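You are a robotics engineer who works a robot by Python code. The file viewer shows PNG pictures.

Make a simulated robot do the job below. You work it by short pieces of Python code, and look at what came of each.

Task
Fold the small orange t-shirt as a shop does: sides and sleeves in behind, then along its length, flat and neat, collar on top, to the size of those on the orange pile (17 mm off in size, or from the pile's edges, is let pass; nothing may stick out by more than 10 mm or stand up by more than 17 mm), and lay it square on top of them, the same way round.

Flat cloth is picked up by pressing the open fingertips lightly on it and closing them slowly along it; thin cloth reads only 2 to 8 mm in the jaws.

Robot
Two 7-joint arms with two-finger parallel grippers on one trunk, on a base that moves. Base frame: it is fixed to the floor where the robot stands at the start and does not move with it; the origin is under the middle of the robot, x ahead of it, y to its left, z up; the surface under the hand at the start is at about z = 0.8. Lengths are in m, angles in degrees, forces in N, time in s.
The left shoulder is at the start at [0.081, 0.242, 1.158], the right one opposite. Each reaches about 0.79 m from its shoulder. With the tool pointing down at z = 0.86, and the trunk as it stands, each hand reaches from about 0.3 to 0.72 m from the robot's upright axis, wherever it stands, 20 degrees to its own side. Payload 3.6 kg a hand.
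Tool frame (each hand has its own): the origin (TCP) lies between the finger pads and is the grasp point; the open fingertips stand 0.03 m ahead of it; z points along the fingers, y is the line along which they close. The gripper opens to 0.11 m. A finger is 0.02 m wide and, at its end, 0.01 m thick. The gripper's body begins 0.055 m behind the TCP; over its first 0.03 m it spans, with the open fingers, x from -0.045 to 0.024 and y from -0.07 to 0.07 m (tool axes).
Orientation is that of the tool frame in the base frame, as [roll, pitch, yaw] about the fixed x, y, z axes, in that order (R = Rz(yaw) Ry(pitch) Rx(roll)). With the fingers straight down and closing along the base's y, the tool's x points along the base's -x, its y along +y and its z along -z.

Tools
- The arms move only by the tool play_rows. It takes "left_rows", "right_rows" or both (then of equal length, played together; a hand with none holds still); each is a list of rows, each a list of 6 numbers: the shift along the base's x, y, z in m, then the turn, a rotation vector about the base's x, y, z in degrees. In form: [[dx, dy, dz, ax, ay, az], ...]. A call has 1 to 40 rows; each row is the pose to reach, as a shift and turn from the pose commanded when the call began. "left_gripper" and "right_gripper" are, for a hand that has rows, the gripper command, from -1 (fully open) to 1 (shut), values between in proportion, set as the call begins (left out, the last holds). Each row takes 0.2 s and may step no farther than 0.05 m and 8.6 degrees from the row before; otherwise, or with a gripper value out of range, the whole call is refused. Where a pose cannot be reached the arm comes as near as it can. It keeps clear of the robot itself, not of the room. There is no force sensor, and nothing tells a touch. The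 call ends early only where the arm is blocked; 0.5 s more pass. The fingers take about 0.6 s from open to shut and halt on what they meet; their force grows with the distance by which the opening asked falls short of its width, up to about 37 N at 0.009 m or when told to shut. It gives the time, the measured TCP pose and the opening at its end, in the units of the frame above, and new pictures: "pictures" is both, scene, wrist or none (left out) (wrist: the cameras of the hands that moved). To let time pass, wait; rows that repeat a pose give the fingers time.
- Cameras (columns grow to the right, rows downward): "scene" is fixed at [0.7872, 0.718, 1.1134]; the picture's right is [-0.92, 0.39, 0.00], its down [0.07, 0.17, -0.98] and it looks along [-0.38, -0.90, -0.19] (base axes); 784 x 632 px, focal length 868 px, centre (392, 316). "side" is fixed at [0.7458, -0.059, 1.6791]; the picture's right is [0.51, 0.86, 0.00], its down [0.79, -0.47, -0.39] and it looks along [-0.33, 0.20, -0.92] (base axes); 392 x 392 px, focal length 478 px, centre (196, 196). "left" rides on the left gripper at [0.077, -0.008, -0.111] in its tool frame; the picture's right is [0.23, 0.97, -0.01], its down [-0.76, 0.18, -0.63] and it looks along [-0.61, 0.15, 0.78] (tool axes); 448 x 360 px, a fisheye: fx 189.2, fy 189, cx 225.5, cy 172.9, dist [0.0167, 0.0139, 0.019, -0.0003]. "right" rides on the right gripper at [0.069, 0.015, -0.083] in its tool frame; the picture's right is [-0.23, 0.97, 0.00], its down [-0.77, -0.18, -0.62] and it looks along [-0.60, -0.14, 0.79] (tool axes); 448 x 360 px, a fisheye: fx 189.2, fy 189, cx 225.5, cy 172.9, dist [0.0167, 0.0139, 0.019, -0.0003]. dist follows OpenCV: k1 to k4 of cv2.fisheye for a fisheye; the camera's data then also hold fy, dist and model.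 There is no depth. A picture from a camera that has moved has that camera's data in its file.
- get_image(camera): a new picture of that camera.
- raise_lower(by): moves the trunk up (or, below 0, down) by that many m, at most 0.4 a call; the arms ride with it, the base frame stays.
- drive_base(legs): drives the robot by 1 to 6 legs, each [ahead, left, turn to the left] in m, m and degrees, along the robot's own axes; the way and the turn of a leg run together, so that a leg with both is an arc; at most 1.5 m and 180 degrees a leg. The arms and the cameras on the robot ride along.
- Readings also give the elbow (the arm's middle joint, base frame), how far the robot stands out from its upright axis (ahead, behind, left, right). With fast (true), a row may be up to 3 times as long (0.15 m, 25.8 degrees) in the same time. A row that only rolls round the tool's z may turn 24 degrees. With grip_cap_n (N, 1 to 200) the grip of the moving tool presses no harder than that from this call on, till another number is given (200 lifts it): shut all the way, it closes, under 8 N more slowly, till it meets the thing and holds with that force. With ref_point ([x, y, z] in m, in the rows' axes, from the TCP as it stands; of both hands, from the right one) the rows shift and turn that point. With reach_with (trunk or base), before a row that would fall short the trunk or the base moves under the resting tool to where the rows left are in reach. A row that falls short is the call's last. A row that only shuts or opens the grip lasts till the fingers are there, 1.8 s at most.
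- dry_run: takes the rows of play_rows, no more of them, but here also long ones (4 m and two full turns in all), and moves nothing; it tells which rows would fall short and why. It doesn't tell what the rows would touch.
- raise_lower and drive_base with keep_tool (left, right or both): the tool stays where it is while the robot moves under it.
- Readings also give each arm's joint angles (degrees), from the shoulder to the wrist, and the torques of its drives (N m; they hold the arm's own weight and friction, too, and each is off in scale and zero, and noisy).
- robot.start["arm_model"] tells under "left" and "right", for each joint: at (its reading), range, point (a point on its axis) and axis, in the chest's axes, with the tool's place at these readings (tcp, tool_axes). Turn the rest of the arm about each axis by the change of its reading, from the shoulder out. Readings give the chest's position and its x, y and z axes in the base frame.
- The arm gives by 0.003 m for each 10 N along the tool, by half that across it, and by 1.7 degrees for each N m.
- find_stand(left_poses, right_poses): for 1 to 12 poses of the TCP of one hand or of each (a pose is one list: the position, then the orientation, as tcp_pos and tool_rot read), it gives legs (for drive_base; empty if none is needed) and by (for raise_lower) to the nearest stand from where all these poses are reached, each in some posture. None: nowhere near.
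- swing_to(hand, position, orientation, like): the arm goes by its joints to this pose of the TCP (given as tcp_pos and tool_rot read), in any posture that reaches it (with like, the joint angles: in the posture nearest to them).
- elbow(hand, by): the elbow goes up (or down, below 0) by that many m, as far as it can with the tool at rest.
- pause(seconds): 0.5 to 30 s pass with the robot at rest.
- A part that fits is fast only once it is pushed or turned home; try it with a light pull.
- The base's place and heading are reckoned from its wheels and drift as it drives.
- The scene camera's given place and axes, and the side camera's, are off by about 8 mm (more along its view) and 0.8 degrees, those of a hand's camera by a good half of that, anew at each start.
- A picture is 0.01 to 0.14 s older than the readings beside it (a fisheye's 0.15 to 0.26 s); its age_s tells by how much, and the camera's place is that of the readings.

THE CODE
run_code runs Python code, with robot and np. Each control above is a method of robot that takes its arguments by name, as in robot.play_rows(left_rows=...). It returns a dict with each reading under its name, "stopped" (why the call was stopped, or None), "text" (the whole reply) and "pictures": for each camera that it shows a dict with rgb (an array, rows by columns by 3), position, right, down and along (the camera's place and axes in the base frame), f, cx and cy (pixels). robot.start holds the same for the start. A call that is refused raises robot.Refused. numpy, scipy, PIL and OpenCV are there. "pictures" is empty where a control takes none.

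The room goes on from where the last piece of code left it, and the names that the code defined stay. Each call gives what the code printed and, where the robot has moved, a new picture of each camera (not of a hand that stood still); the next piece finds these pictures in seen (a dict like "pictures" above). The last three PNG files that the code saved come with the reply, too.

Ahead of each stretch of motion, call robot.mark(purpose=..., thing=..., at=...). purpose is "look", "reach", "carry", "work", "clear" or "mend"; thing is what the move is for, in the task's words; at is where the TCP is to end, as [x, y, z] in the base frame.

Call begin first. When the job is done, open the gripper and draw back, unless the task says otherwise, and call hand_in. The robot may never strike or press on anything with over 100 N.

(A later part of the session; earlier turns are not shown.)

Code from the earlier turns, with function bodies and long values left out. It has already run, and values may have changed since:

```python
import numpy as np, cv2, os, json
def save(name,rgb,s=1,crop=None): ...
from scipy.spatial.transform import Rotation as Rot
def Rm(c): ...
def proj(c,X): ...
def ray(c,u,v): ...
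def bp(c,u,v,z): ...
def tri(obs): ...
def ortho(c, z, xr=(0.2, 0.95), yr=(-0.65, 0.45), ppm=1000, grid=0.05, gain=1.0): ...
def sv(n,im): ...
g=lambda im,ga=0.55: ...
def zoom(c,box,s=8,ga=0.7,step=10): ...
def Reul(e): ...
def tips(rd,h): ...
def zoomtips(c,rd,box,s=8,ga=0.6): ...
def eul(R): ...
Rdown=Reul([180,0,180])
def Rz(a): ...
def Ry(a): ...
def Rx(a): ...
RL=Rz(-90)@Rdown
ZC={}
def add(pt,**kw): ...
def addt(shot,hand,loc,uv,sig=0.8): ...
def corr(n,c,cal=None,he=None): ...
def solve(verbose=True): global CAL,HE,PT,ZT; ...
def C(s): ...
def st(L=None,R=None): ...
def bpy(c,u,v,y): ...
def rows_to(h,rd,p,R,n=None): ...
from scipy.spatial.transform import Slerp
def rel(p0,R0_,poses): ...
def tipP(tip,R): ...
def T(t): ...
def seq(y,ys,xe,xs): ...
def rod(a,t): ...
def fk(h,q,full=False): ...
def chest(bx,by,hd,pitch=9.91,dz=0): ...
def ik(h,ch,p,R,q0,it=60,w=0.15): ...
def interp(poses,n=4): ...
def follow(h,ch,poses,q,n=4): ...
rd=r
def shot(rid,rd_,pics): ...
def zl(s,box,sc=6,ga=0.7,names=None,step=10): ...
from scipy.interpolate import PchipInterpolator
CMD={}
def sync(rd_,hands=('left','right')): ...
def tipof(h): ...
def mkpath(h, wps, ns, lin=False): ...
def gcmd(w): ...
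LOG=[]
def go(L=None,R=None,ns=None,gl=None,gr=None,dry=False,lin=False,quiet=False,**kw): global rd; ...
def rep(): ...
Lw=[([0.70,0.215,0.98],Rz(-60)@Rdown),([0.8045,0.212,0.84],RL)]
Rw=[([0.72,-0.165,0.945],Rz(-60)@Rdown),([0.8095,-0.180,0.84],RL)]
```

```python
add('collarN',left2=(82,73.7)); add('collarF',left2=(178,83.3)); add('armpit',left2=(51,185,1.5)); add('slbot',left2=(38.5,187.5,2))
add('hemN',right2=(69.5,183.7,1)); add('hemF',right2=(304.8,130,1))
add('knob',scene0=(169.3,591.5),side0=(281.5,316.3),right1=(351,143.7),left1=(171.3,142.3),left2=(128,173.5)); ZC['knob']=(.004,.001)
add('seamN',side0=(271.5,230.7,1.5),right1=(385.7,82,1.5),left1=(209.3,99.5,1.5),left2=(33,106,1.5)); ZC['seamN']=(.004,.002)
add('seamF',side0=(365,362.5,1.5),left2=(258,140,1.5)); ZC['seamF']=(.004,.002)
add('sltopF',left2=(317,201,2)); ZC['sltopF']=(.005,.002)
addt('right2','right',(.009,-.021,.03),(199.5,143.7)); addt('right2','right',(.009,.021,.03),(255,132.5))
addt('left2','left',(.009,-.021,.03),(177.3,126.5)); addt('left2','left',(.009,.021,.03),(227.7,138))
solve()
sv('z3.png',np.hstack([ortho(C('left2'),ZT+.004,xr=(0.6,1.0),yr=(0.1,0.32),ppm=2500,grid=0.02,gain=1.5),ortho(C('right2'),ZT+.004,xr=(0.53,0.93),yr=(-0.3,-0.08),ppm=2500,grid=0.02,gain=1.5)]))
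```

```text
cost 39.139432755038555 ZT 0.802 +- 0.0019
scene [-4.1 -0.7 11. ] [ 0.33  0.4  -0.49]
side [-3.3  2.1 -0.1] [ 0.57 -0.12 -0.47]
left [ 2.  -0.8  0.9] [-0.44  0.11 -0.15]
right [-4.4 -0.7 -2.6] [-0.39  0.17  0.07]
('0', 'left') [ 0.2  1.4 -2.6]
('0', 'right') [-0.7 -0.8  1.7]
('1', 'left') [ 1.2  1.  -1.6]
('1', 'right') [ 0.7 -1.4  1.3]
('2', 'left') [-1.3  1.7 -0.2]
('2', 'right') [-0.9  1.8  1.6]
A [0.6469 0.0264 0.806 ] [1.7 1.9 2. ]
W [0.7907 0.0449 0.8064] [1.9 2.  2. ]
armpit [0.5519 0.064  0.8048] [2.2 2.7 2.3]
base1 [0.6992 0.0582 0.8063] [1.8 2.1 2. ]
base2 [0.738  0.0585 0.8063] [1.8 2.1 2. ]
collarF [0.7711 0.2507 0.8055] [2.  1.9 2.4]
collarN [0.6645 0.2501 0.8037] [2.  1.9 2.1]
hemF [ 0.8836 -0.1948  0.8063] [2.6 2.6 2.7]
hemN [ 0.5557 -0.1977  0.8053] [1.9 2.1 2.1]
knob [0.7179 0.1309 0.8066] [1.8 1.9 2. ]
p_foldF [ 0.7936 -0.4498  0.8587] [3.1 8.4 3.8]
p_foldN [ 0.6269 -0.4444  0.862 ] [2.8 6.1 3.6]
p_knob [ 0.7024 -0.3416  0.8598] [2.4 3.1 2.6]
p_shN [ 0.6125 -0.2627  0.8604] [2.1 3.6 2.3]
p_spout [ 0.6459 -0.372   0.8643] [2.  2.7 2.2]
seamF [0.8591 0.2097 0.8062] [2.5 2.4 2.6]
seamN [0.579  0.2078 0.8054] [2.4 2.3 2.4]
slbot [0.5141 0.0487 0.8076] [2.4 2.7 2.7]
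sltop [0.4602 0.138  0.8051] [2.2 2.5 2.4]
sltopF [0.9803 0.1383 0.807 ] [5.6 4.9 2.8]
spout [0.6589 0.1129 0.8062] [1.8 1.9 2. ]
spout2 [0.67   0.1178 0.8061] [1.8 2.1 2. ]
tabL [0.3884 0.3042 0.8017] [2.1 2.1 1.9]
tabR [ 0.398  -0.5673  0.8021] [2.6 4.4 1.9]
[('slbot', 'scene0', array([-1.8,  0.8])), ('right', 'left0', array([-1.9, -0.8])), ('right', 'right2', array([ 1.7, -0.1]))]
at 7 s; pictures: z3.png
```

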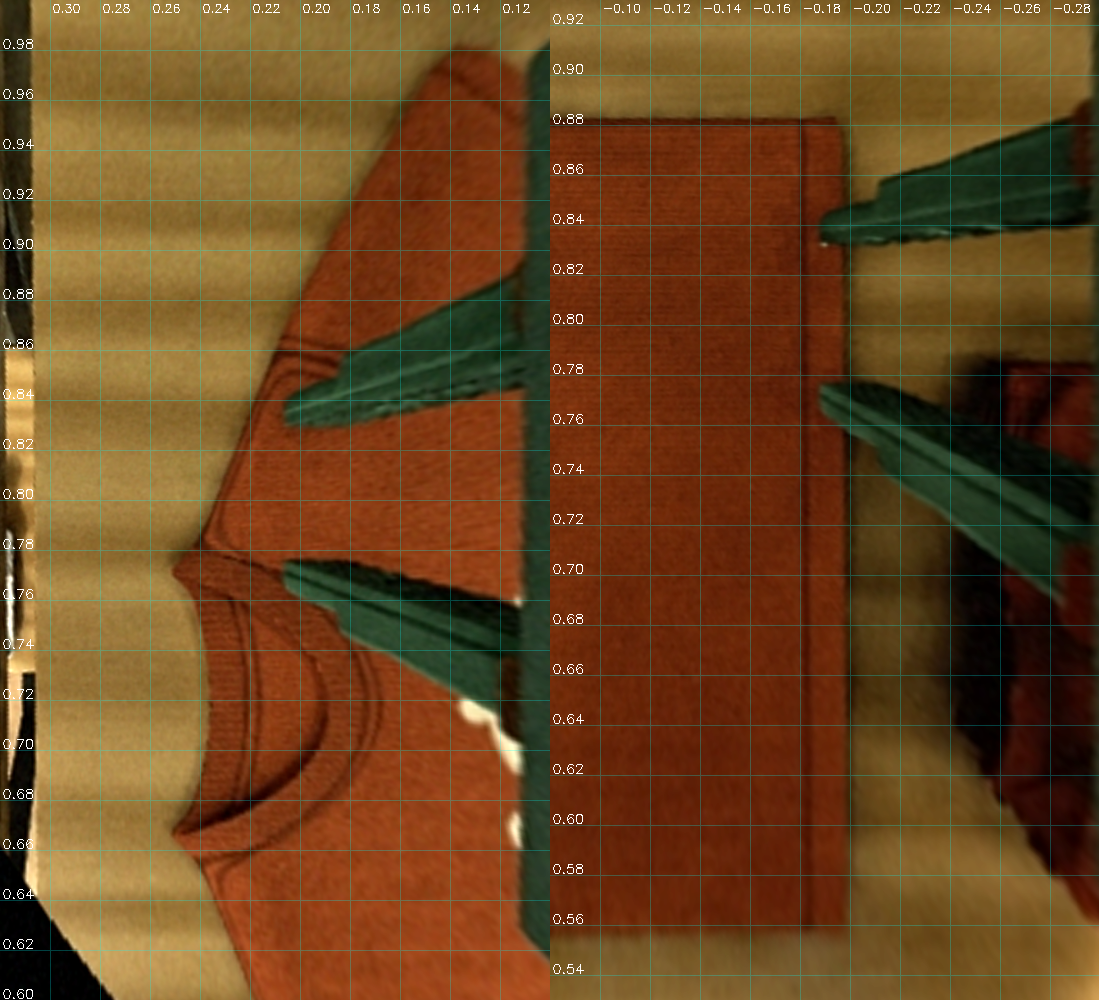

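```python
def est(h,rd_,ref):
    # change of force on the tool from torques (N, base axes), versus a reference reading
    q=rd_[h+'_joint angles']; X,Tt,pts,axs=fk(h,q,True); Rc=np.array(rd_['chest axes']).T
    J=np.cross(axs,X+Tt[:,2]*.03-pts); dt=np.array(rd_[h+'_joint torques'])-np.array(ref[h+'_joint torques'])
    F=np.linalg.lstsq(J,-dt,rcond=None)[0]; return (Rc@F).round(1)
ref=rd
go([([0.809,0.211,0.812],RL),([0.809,0.211,0.8035],RL)],[([0.811,-0.185,0.812],RL),([0.811,-0.185,0.8025],RL)],[3,3])
for h in('left','right'): print(est(h,rd,ref))
```

```text
t 8.1 chest [0.2253, 0.0159, 1.1609] []
left tip [0.8086 0.2104 0.8073] dev mm [-0.6 -0.5  3.8] rot [-0.2 -0.3 -0.1] w 0.0416 q [  77.   13.  -61.   43.   92. -107.  -32.] tq [9.75, -0.25, 4.79, 1.68, -0.16, 0.02, 0.03] el [0.53 0.31 1.05]
right tip [ 0.8101 -0.1857  0.8037] dev mm [-1.  -0.6  1.2] rot [-0.2 -0.1  0.3] w 0.0421 q [  90.   16. -101.   42. -112.   88.  -89.] tq [17.67, 1.12, 5.19, -1.49, -0.01, 0.02, -0.07] el [ 0.55 -0.28  1.1 ]
[-1.3  0.3  6.6]
[ 1.5  1.2 -0.3]
at 8 s; pictures: scene, right, left, side
```

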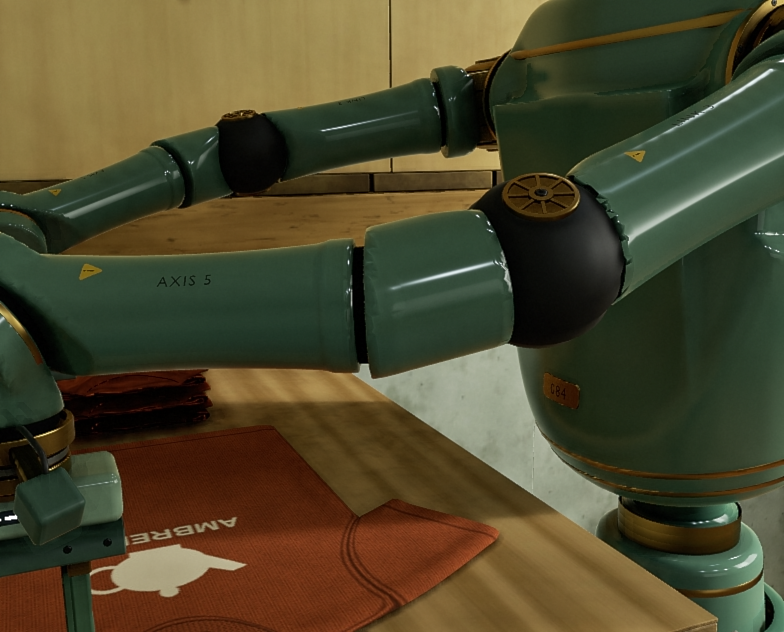

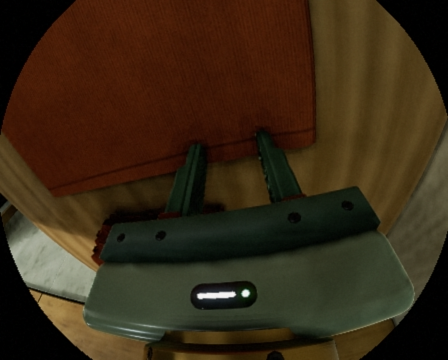

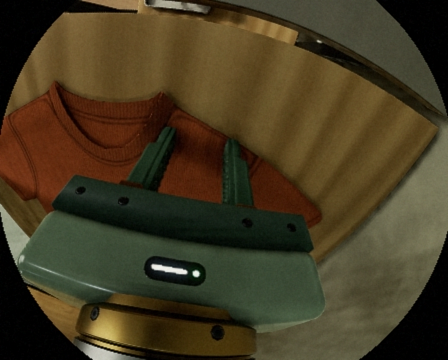

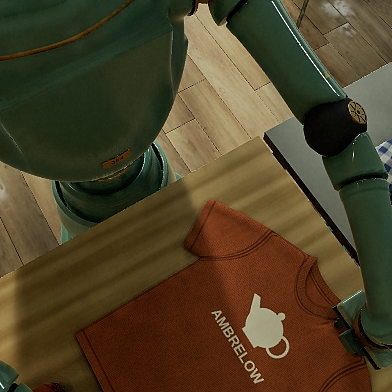

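```python
go(None,[([0.811,-0.185,0.7995],RL)],[2])
for h in('left','right'): print(est(h,rd,ref))
```

```text
t 8.9 chest [0.2252, 0.0159, 1.1608] []
left tip [0.8086 0.2104 0.8073] dev mm [-0.6 -0.5  3.8] rot [-0.2 -0.3 -0.1] w 0.0416 q [  77.   13.  -61.   43.   92. -107.  -32.] tq [10.05, -0.6, 4.6, 1.47, -0.16, -0.07, 0.08] el [0.53 0.31 1.05]
right tip [ 0.8101 -0.1858  0.8015] dev mm [-1.  -0.7  2. ] rot [-0.2 -0.1  0.2] w 0.0421 q [  90.   16. -101.   42. -112.   88.  -90.] tq [16.06, 0.18, 4.88, -2.03, -0.04, -0.06, -0.11] el [ 0.55 -0.28  1.1 ]
[-1.4  0.5  6.3]
[-1.   0.1  4. ]
at 9 s; pictures: scene, side
```

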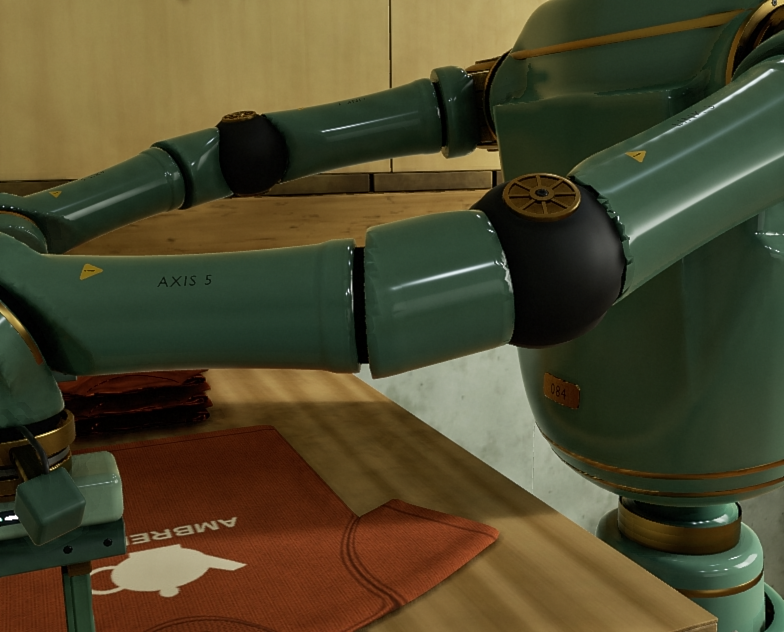

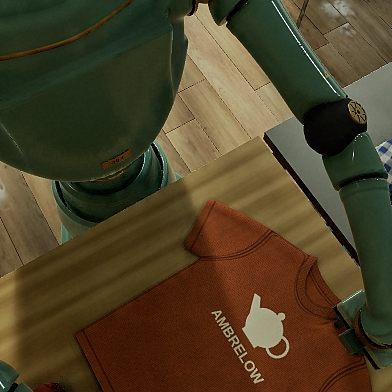

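```python
def hold(h): return [(tipof(h),CMD[h][1])]
robot.mark(purpose='work',thing='small orange t-shirt',at=[0.81,0.211,0.835])
go(hold('left'),hold('right'),[5],gl=0,gr=0,grip_cap_n=7,pictures='wrist')
for h in('left','right'): print(est(h,rd,ref))
```

```text
t 12.4 chest [0.2251, 0.0159, 1.1608] []
left tip [0.8084 0.2096 0.8075] dev mm [-0.7 -1.2  4. ] rot [-0.3 -0.1 -0.1] w 0.0048 q [  77.   13.  -61.   42.   92. -107.  -32.] tq [9.96, -0.13, 4.73, 1.81, -0.14, -0.17, 0.12] el [0.54 0.3  1.05]
right tip [ 0.8103 -0.1855  0.8015] dev mm [-0.8 -0.4  2. ] rot [-0.1 -0.2  0.2] w 0.004 q [  90.   16. -101.   42. -112.   88.  -89.] tq [15.88, 0.53, 4.97, -1.52, -0.01, -0.06, -0.1] el [ 0.55 -0.28  1.1 ]
[ 0.1 -0.   5.4]
[0.2 0.3 3.6]
at 12 s; pictures: scene, right, left, side
```

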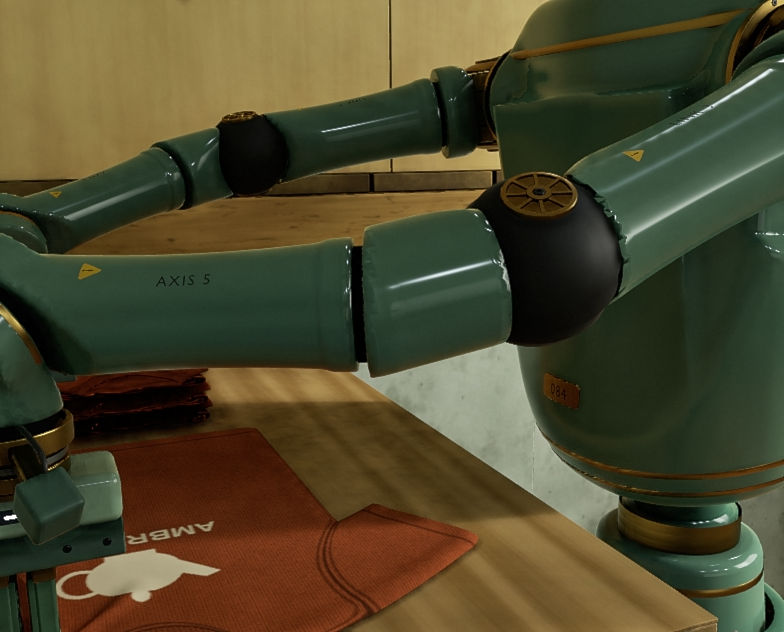

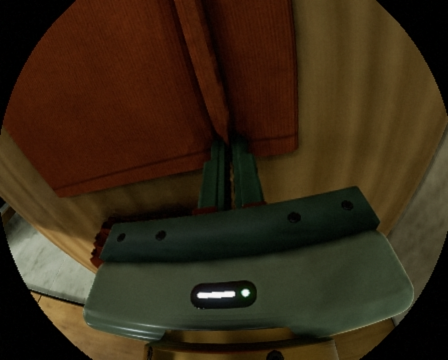

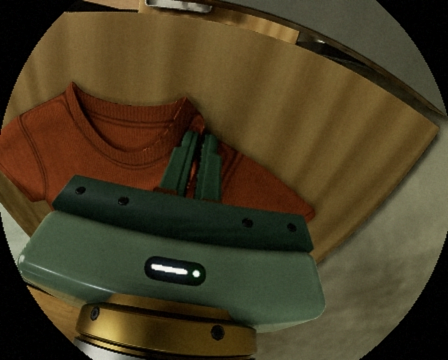

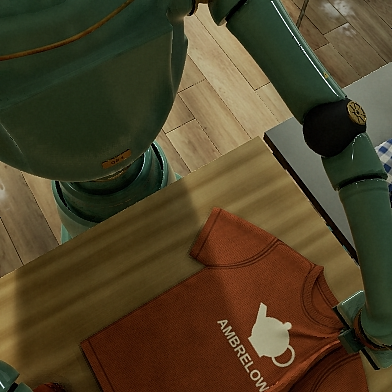

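```python
save('z1.png',g(seen['right']['rgb'],0.7),4,crop=(100,0,340,230))
robot.mark(purpose='work',thing='small orange t-shirt',at=[0.81,0.212,0.94])
go([([0.809,0.211,0.808],RL),([0.809,0.2125,0.908],T(5))],[([0.811,-0.185,0.8025],RL),([0.811,-0.1865,0.903],T(5))],[2,7],gl=0,gr=0,grip_cap_n=16)
```

```text
t 14.7 chest [0.2263, 0.0161, 1.1609] []
left tip [0.8082 0.2115 0.9088] dev mm [-0.7 -1.1  0.8] rot [0.2 0.2 0. ] w 0.0045 q [  83.   20.  -60.   60.  102. -121.  -16.] tq [12.8, -0.18, 7.96, 2.16, -0.29, -0.45, 0.16] el [0.54 0.34 1.08]
right tip [ 0.8101 -0.1877  0.9037] dev mm [-1.  -1.2  0.7] rot [-0.1 -0.1  0.1] w 0.0038 q [ 102.   25. -101.   61. -114.   93.  -82.] tq [17.13, -0.18, 7.16, -2.18, -0.01, 0.02, -0.12] el [ 0.54 -0.33  1.16]
at 15 s; pictures: scene, right, left, side, z1.png
```

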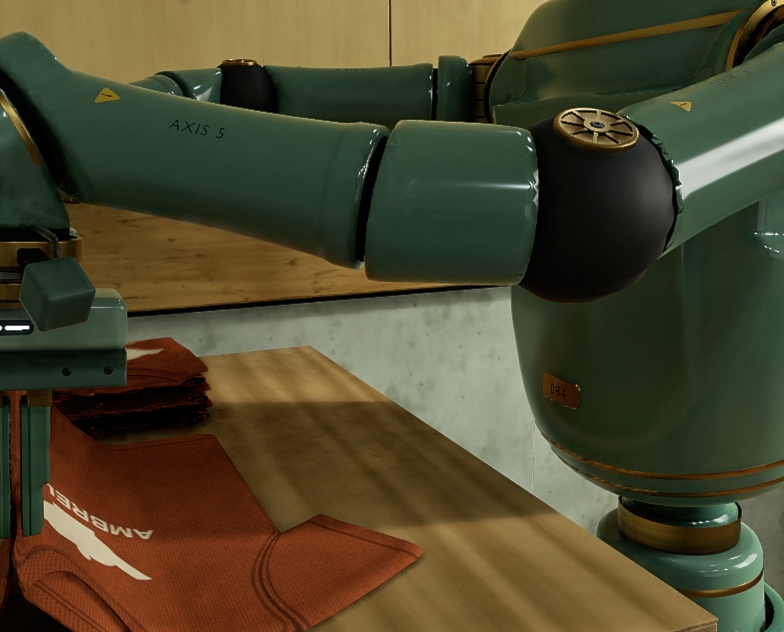

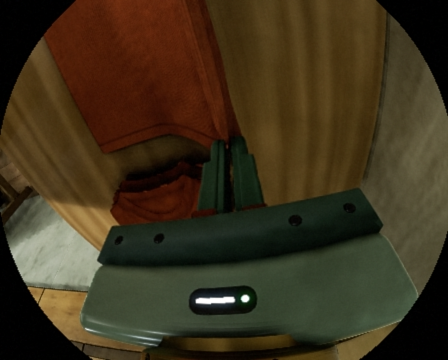

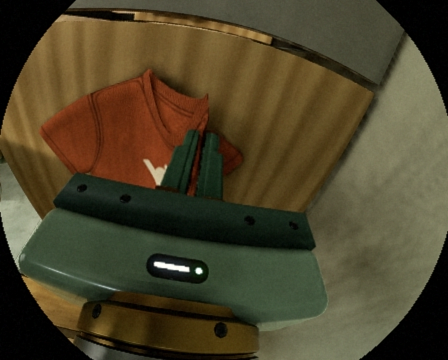

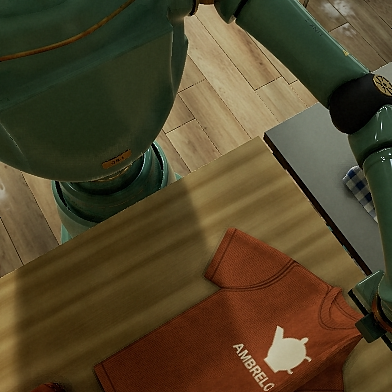

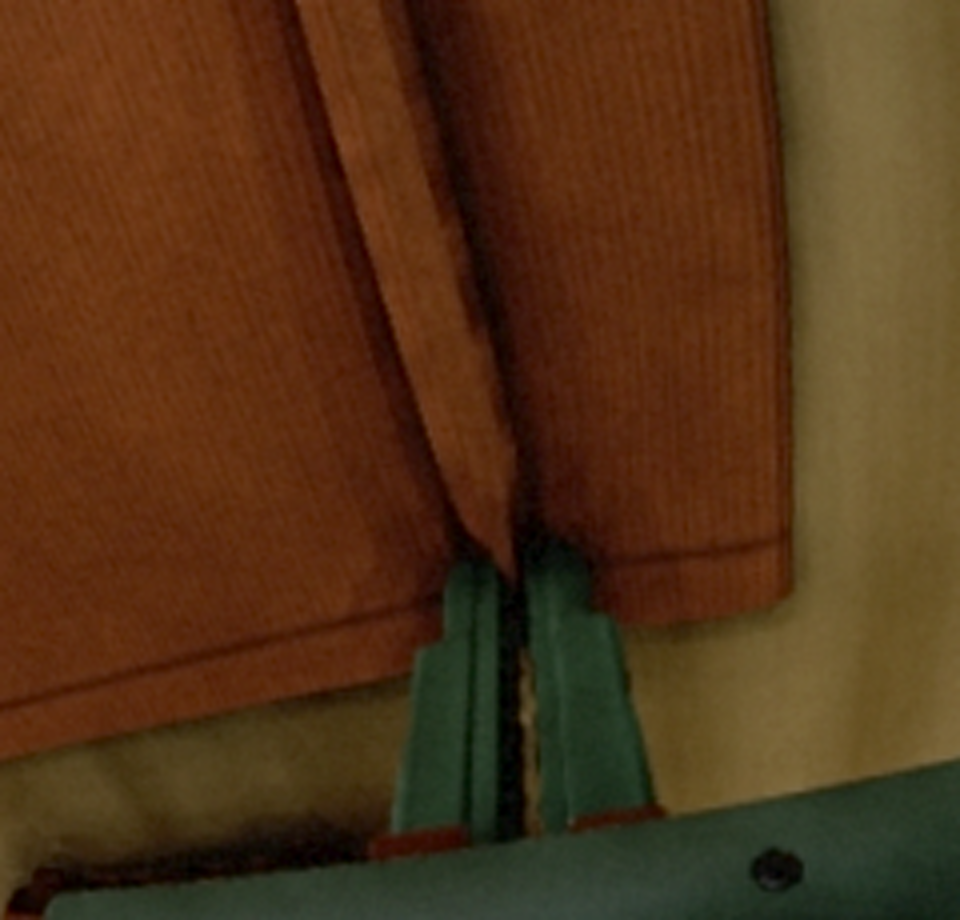

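```python
save('z1.png',g(seen['right']['rgb'],0.6),4,crop=(60,0,300,230))
save('z2.png',g(seen['scene']['rgb'],0.6),4,crop=(0,380,260,632))
save('z3.png',g(seen['left']['rgb'],0.6),5,crop=(30,50,270,210))
DZ=0.0055
def both(wps,yl=0.2125,yr=-0.1865,dxr=0.002):
    return [([x,yl,z+DZ],R) for x,z,R in wps],[([x+dxr,yr,z],R) for x,z,R in wps]
Lw,Rw=both([(0.812,1.02,T(15)),(0.835,1.165,T(30))])
go(Lw,Rw,[6,8],dry=True)
```

```text
every row is in reach
at 15 s; pictures: scene, side, z1.png, z2.png, z3.png
```

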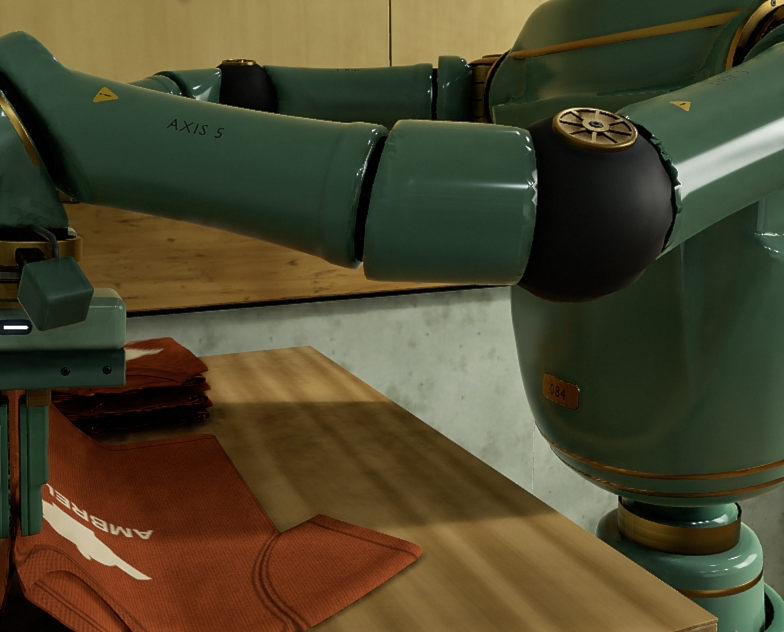

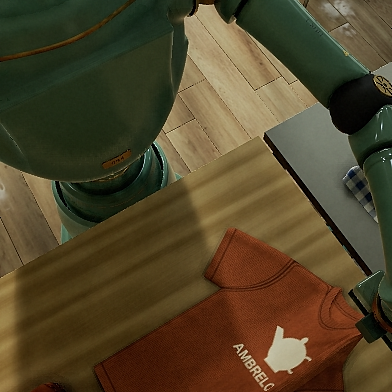

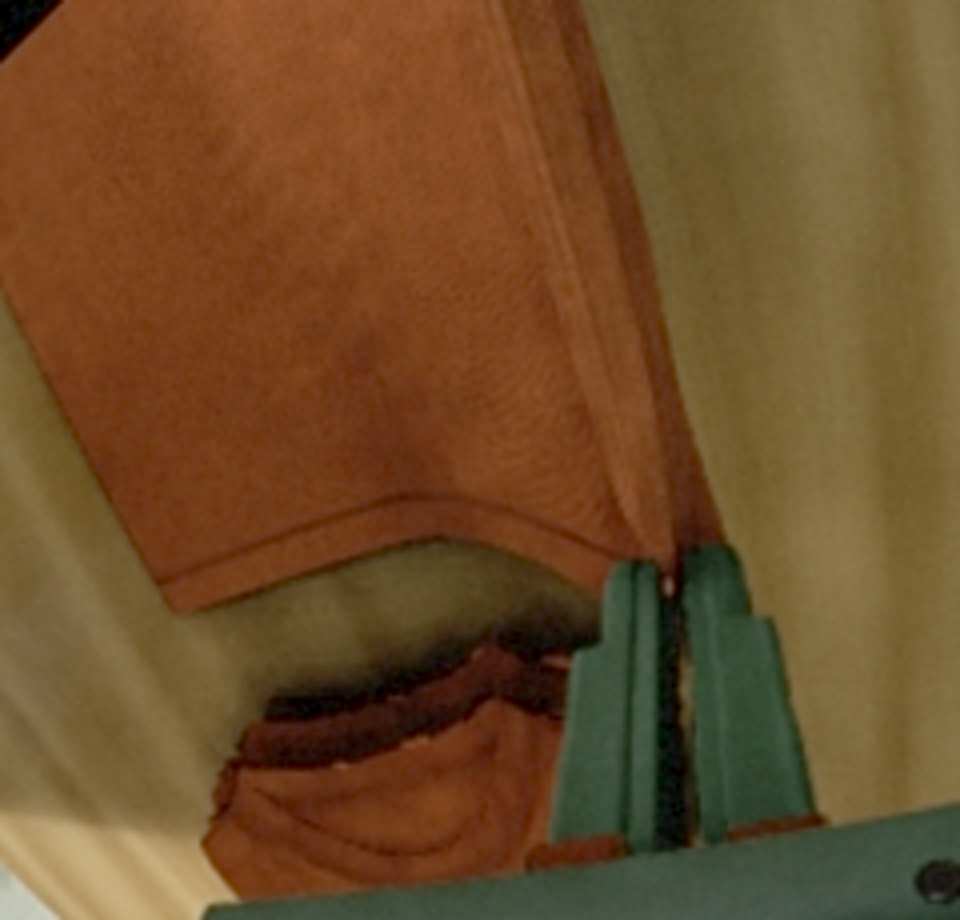

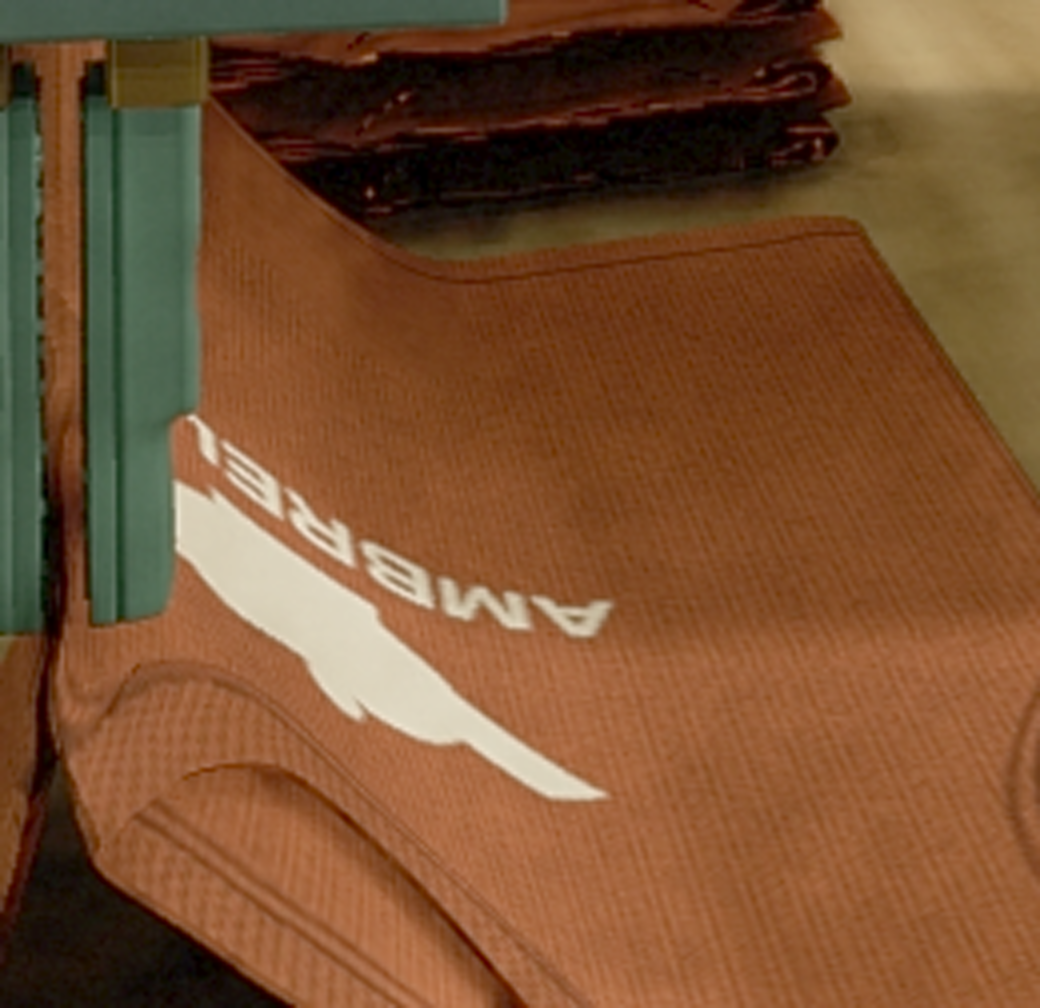

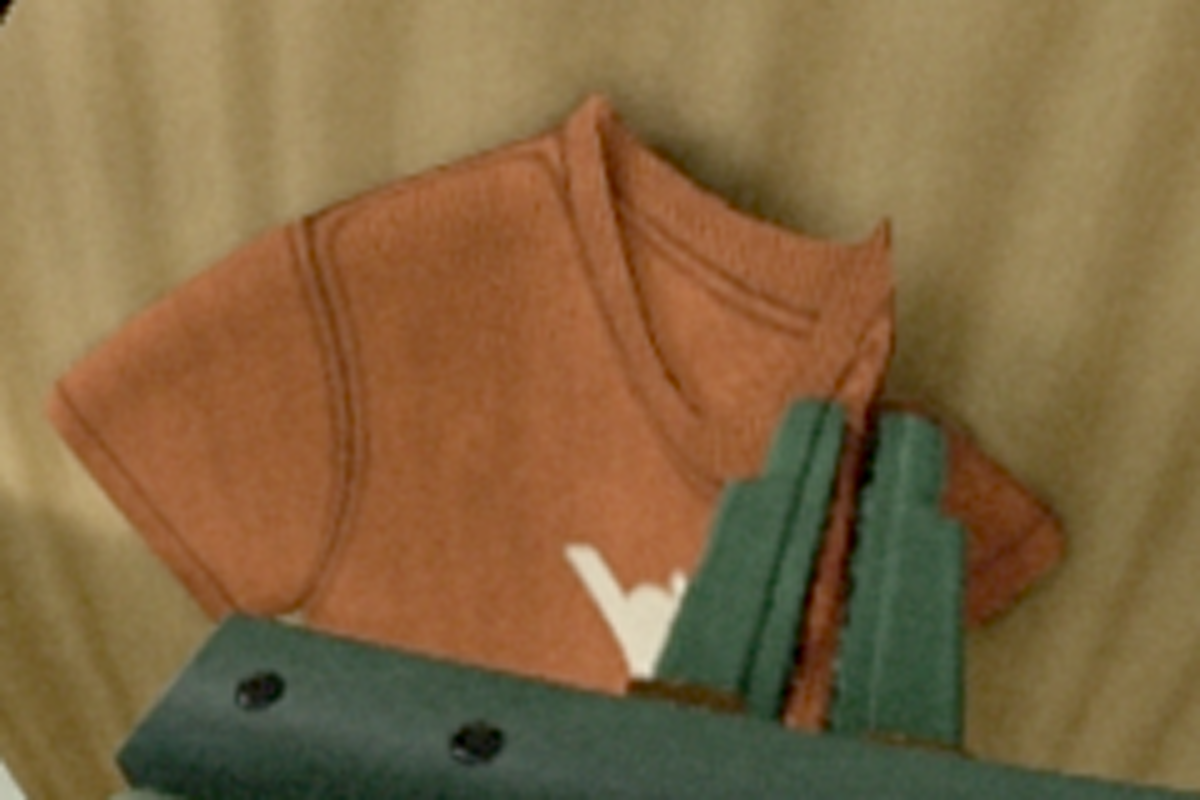

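```python
robot.mark(purpose='work',thing='small orange t-shirt',at=[0.82,0.212,1.195])
go(Lw,Rw,[6,9])
```

```text
t 19.2 chest [0.2262, 0.016, 1.1609] []
left tip [0.8343 0.2123 1.1719] dev mm [-0.7 -0.2  1.4] rot [ 0.  -0.1 -0. ] w 0.0044 q [ 105.   24.  -56.   71.  106. -128.   -7.] tq [12.21, -0.59, 8.42, 1.0, -0.61, -0.36, 0.11] el [0.54 0.36 1.2 ]
right tip [ 0.8356 -0.188   1.1659] dev mm [-1.4 -1.4  0.9] rot [-0.1  0.  -0.1] w 0.0038 q [ 127.   30.  -97.   72. -120.   97.  -77.] tq [15.43, -0.42, 7.47, -2.99, -0.38, -0.32, -0.14] el [ 0.5  -0.36  1.28]
at 19 s; pictures: scene, right, left, side
```

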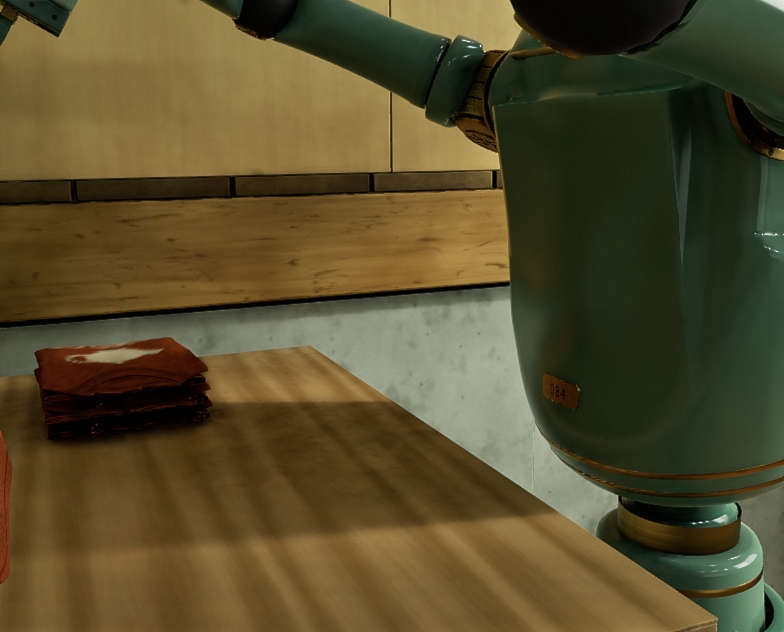

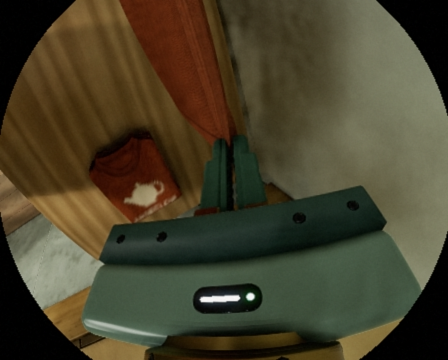

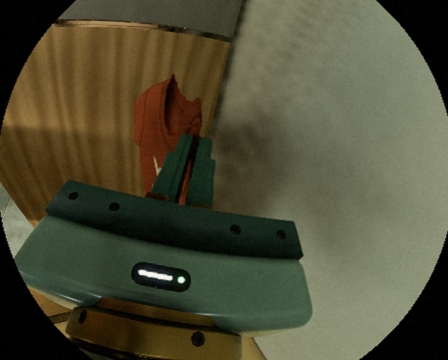

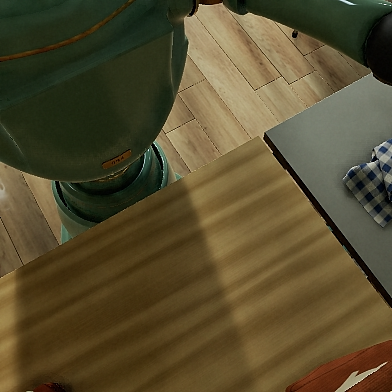

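```python
shot('3',rd,seen)
save('z1.png',g(seen['left']['rgb'],0.6),7,crop=(110,60,240,220))
sv('z2.png',zl('right3',(75,115,200,235),8,0.55))
sv('z3.png',g(ortho(C('right3'),0.861,xr=(0.56,0.84),yr=(-0.52,-0.2),ppm=3000,grid=0.02),0.6))
```

```text
at 19 s; pictures: z1.png, z2.png, z3.png
```

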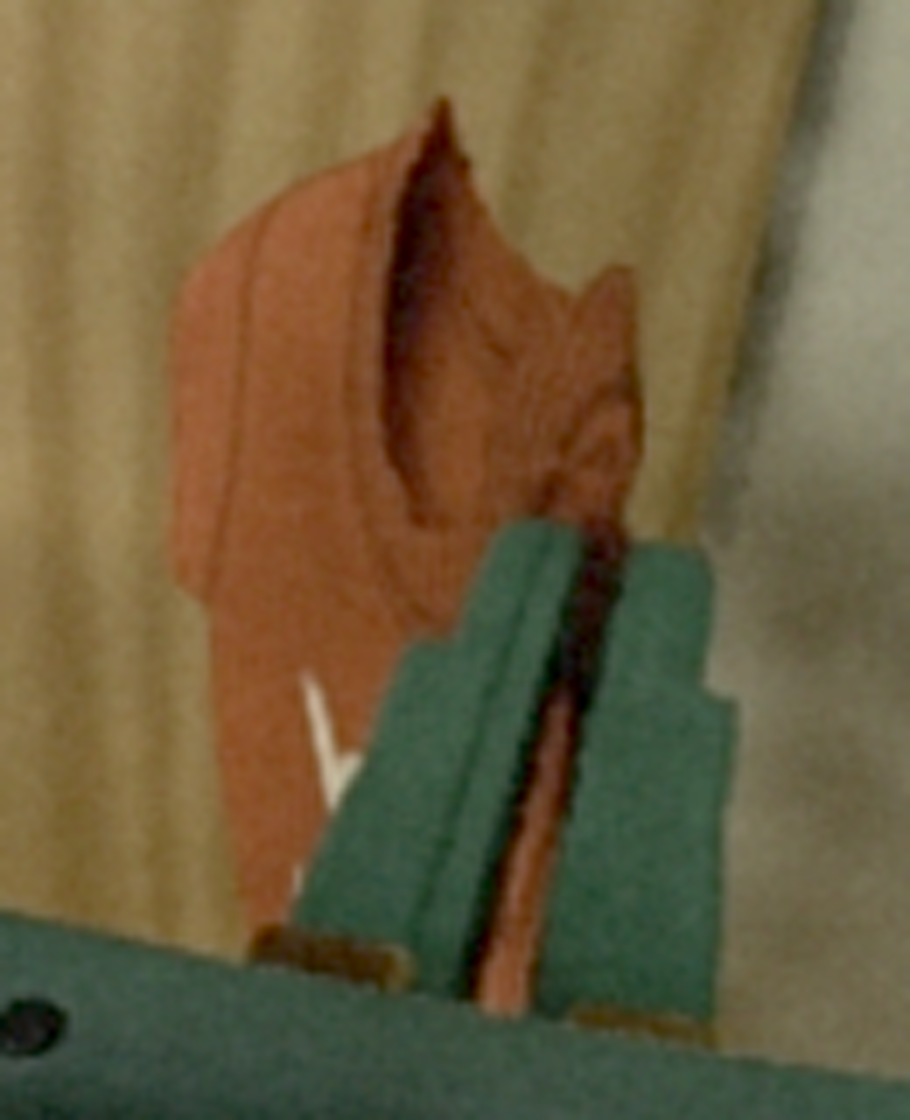

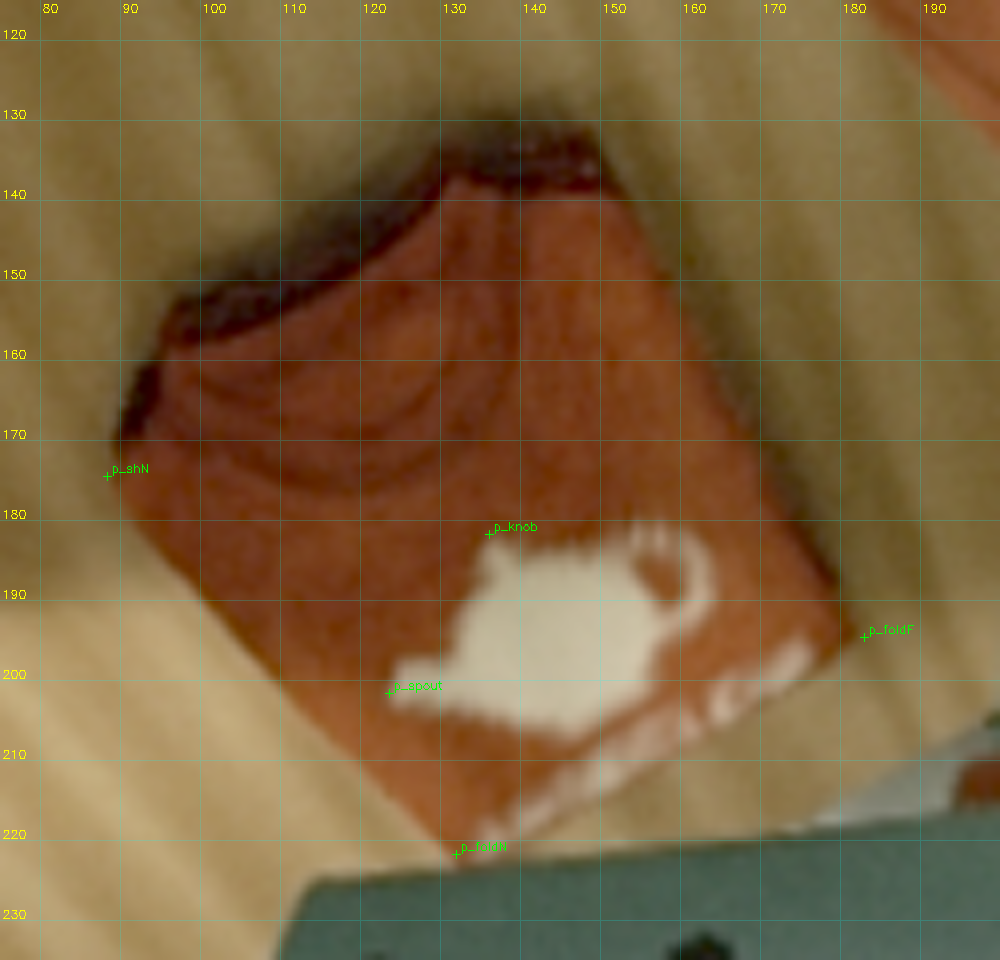

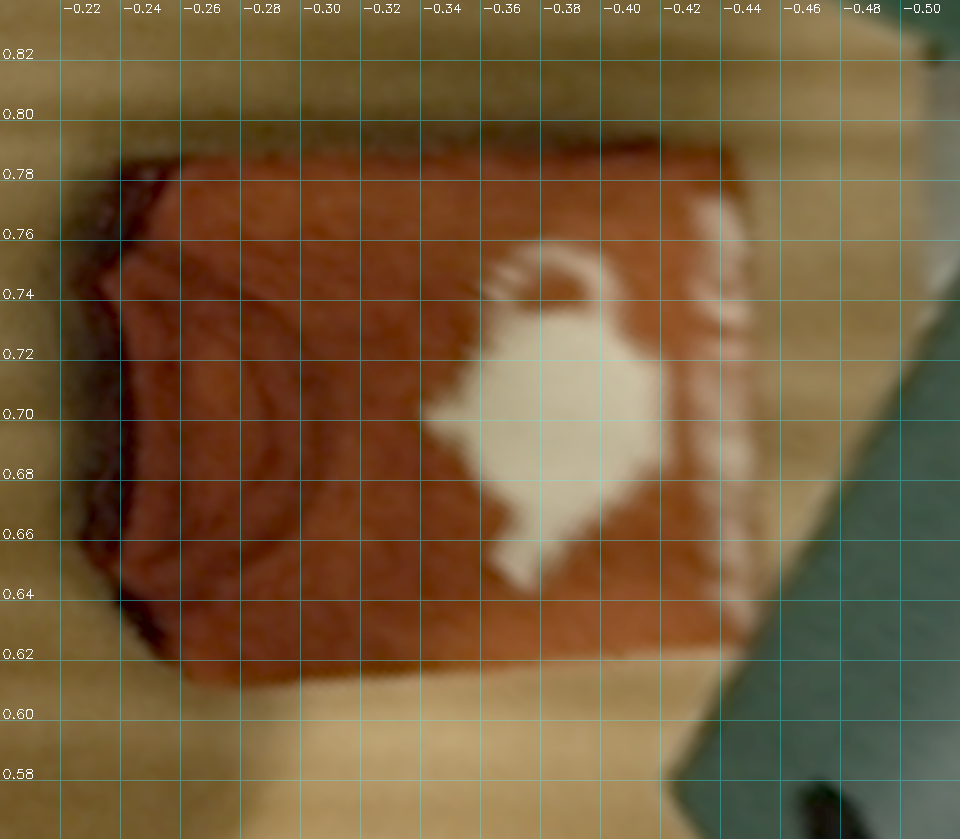

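```python
Z0=0.8
lay1=[(0.875,Z0+.35,T(33)),(0.83,Z0+.315,T(33)),(0.735,Z0+.25,T(30)),(0.675,Z0+.195,T(27))]
lay2=[(0.61,Z0+.135,T(22)),(0.54,Z0+.05,T(14)),(0.515,Z0+.016,T(11)),(0.505,Z0+.06,T(5))]
Lw,Rw=both(lay1+lay2)
go(Lw,Rw,[3,4,6,4,4,6,3,3],dry=True)
```

```text
every row is in reach
at 20 s; pictures: scene, side
```

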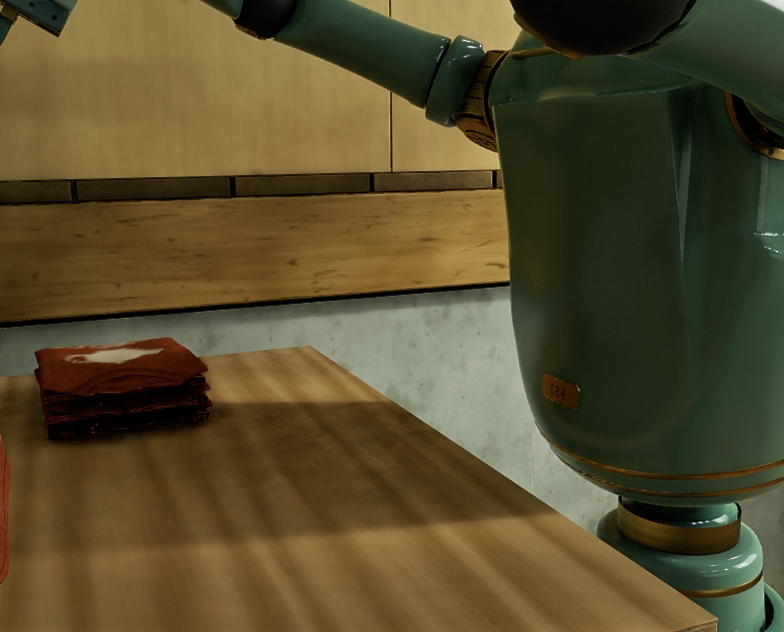

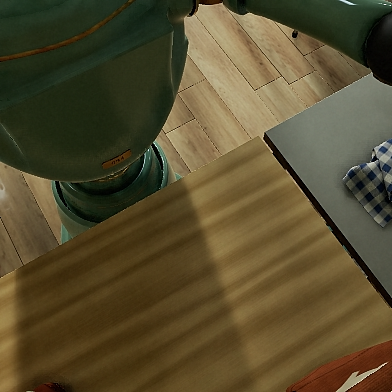

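```python
robot.mark(purpose='work',thing='small orange t-shirt',at=[0.51,0.212,0.85])
Lw,Rw=both(lay1)
go(Lw,Rw,[4,4,7,5])
```

```text
t 24.0 chest [0.2265, 0.0164, 1.1606] []
left tip [0.6733 0.2128 1.0015] dev mm [-1.8  0.3  1. ] rot [-0.1 -0.1  0. ] w 0.0044 q [  84.   47.  -64.  124.  106. -123.   21.] tq [8.9, 0.4, 9.53, -0.15, -0.54, -0.68, 0.11] el [0.47 0.47 1.11]
right tip [ 0.6753 -0.188   0.9955] dev mm [-1.8 -1.5  0.5] rot [ 0.1 -0.1 -0. ] w 0.0038 q [ 114.   52.  -99.  124. -136.   94.  -43.] tq [10.7, -0.85, 8.21, -1.98, -0.36, -0.2, -0.13] el [ 0.46 -0.45  1.21]
at 24 s; pictures: scene, right, left, side
```

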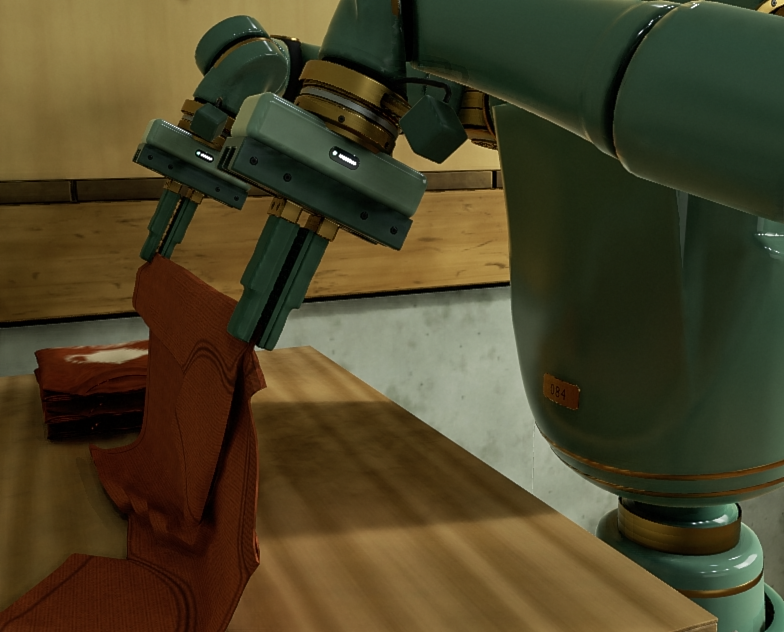

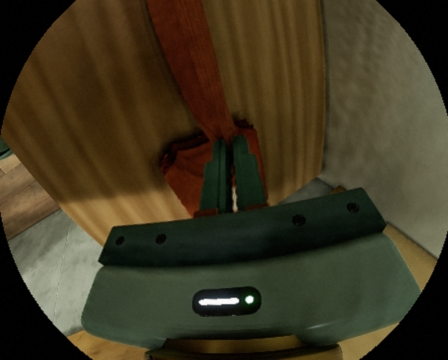

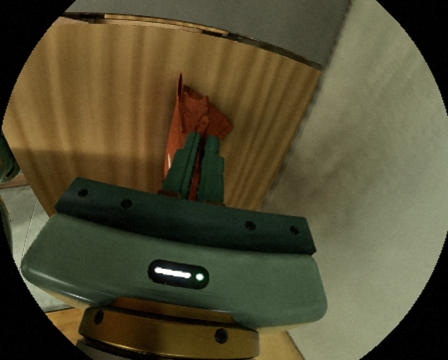

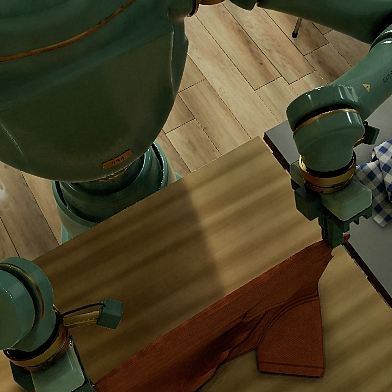

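```python
shot('4',rd,seen)
save('z1.png',g(seen['scene']['rgb'],0.5),3,crop=(0,230,330,632))
save('z2.png',g(seen['side']['rgb'],0.5),4,crop=(70,210,392,392))
save('z3.png',np.hstack([g(seen['right']['rgb'],0.5)[0:220,120:290],g(seen['left']['rgb'],0.5)[0:220,120:290]]),4)
```

```text
at 24 s; pictures: z1.png, z2.png, z3.png
```

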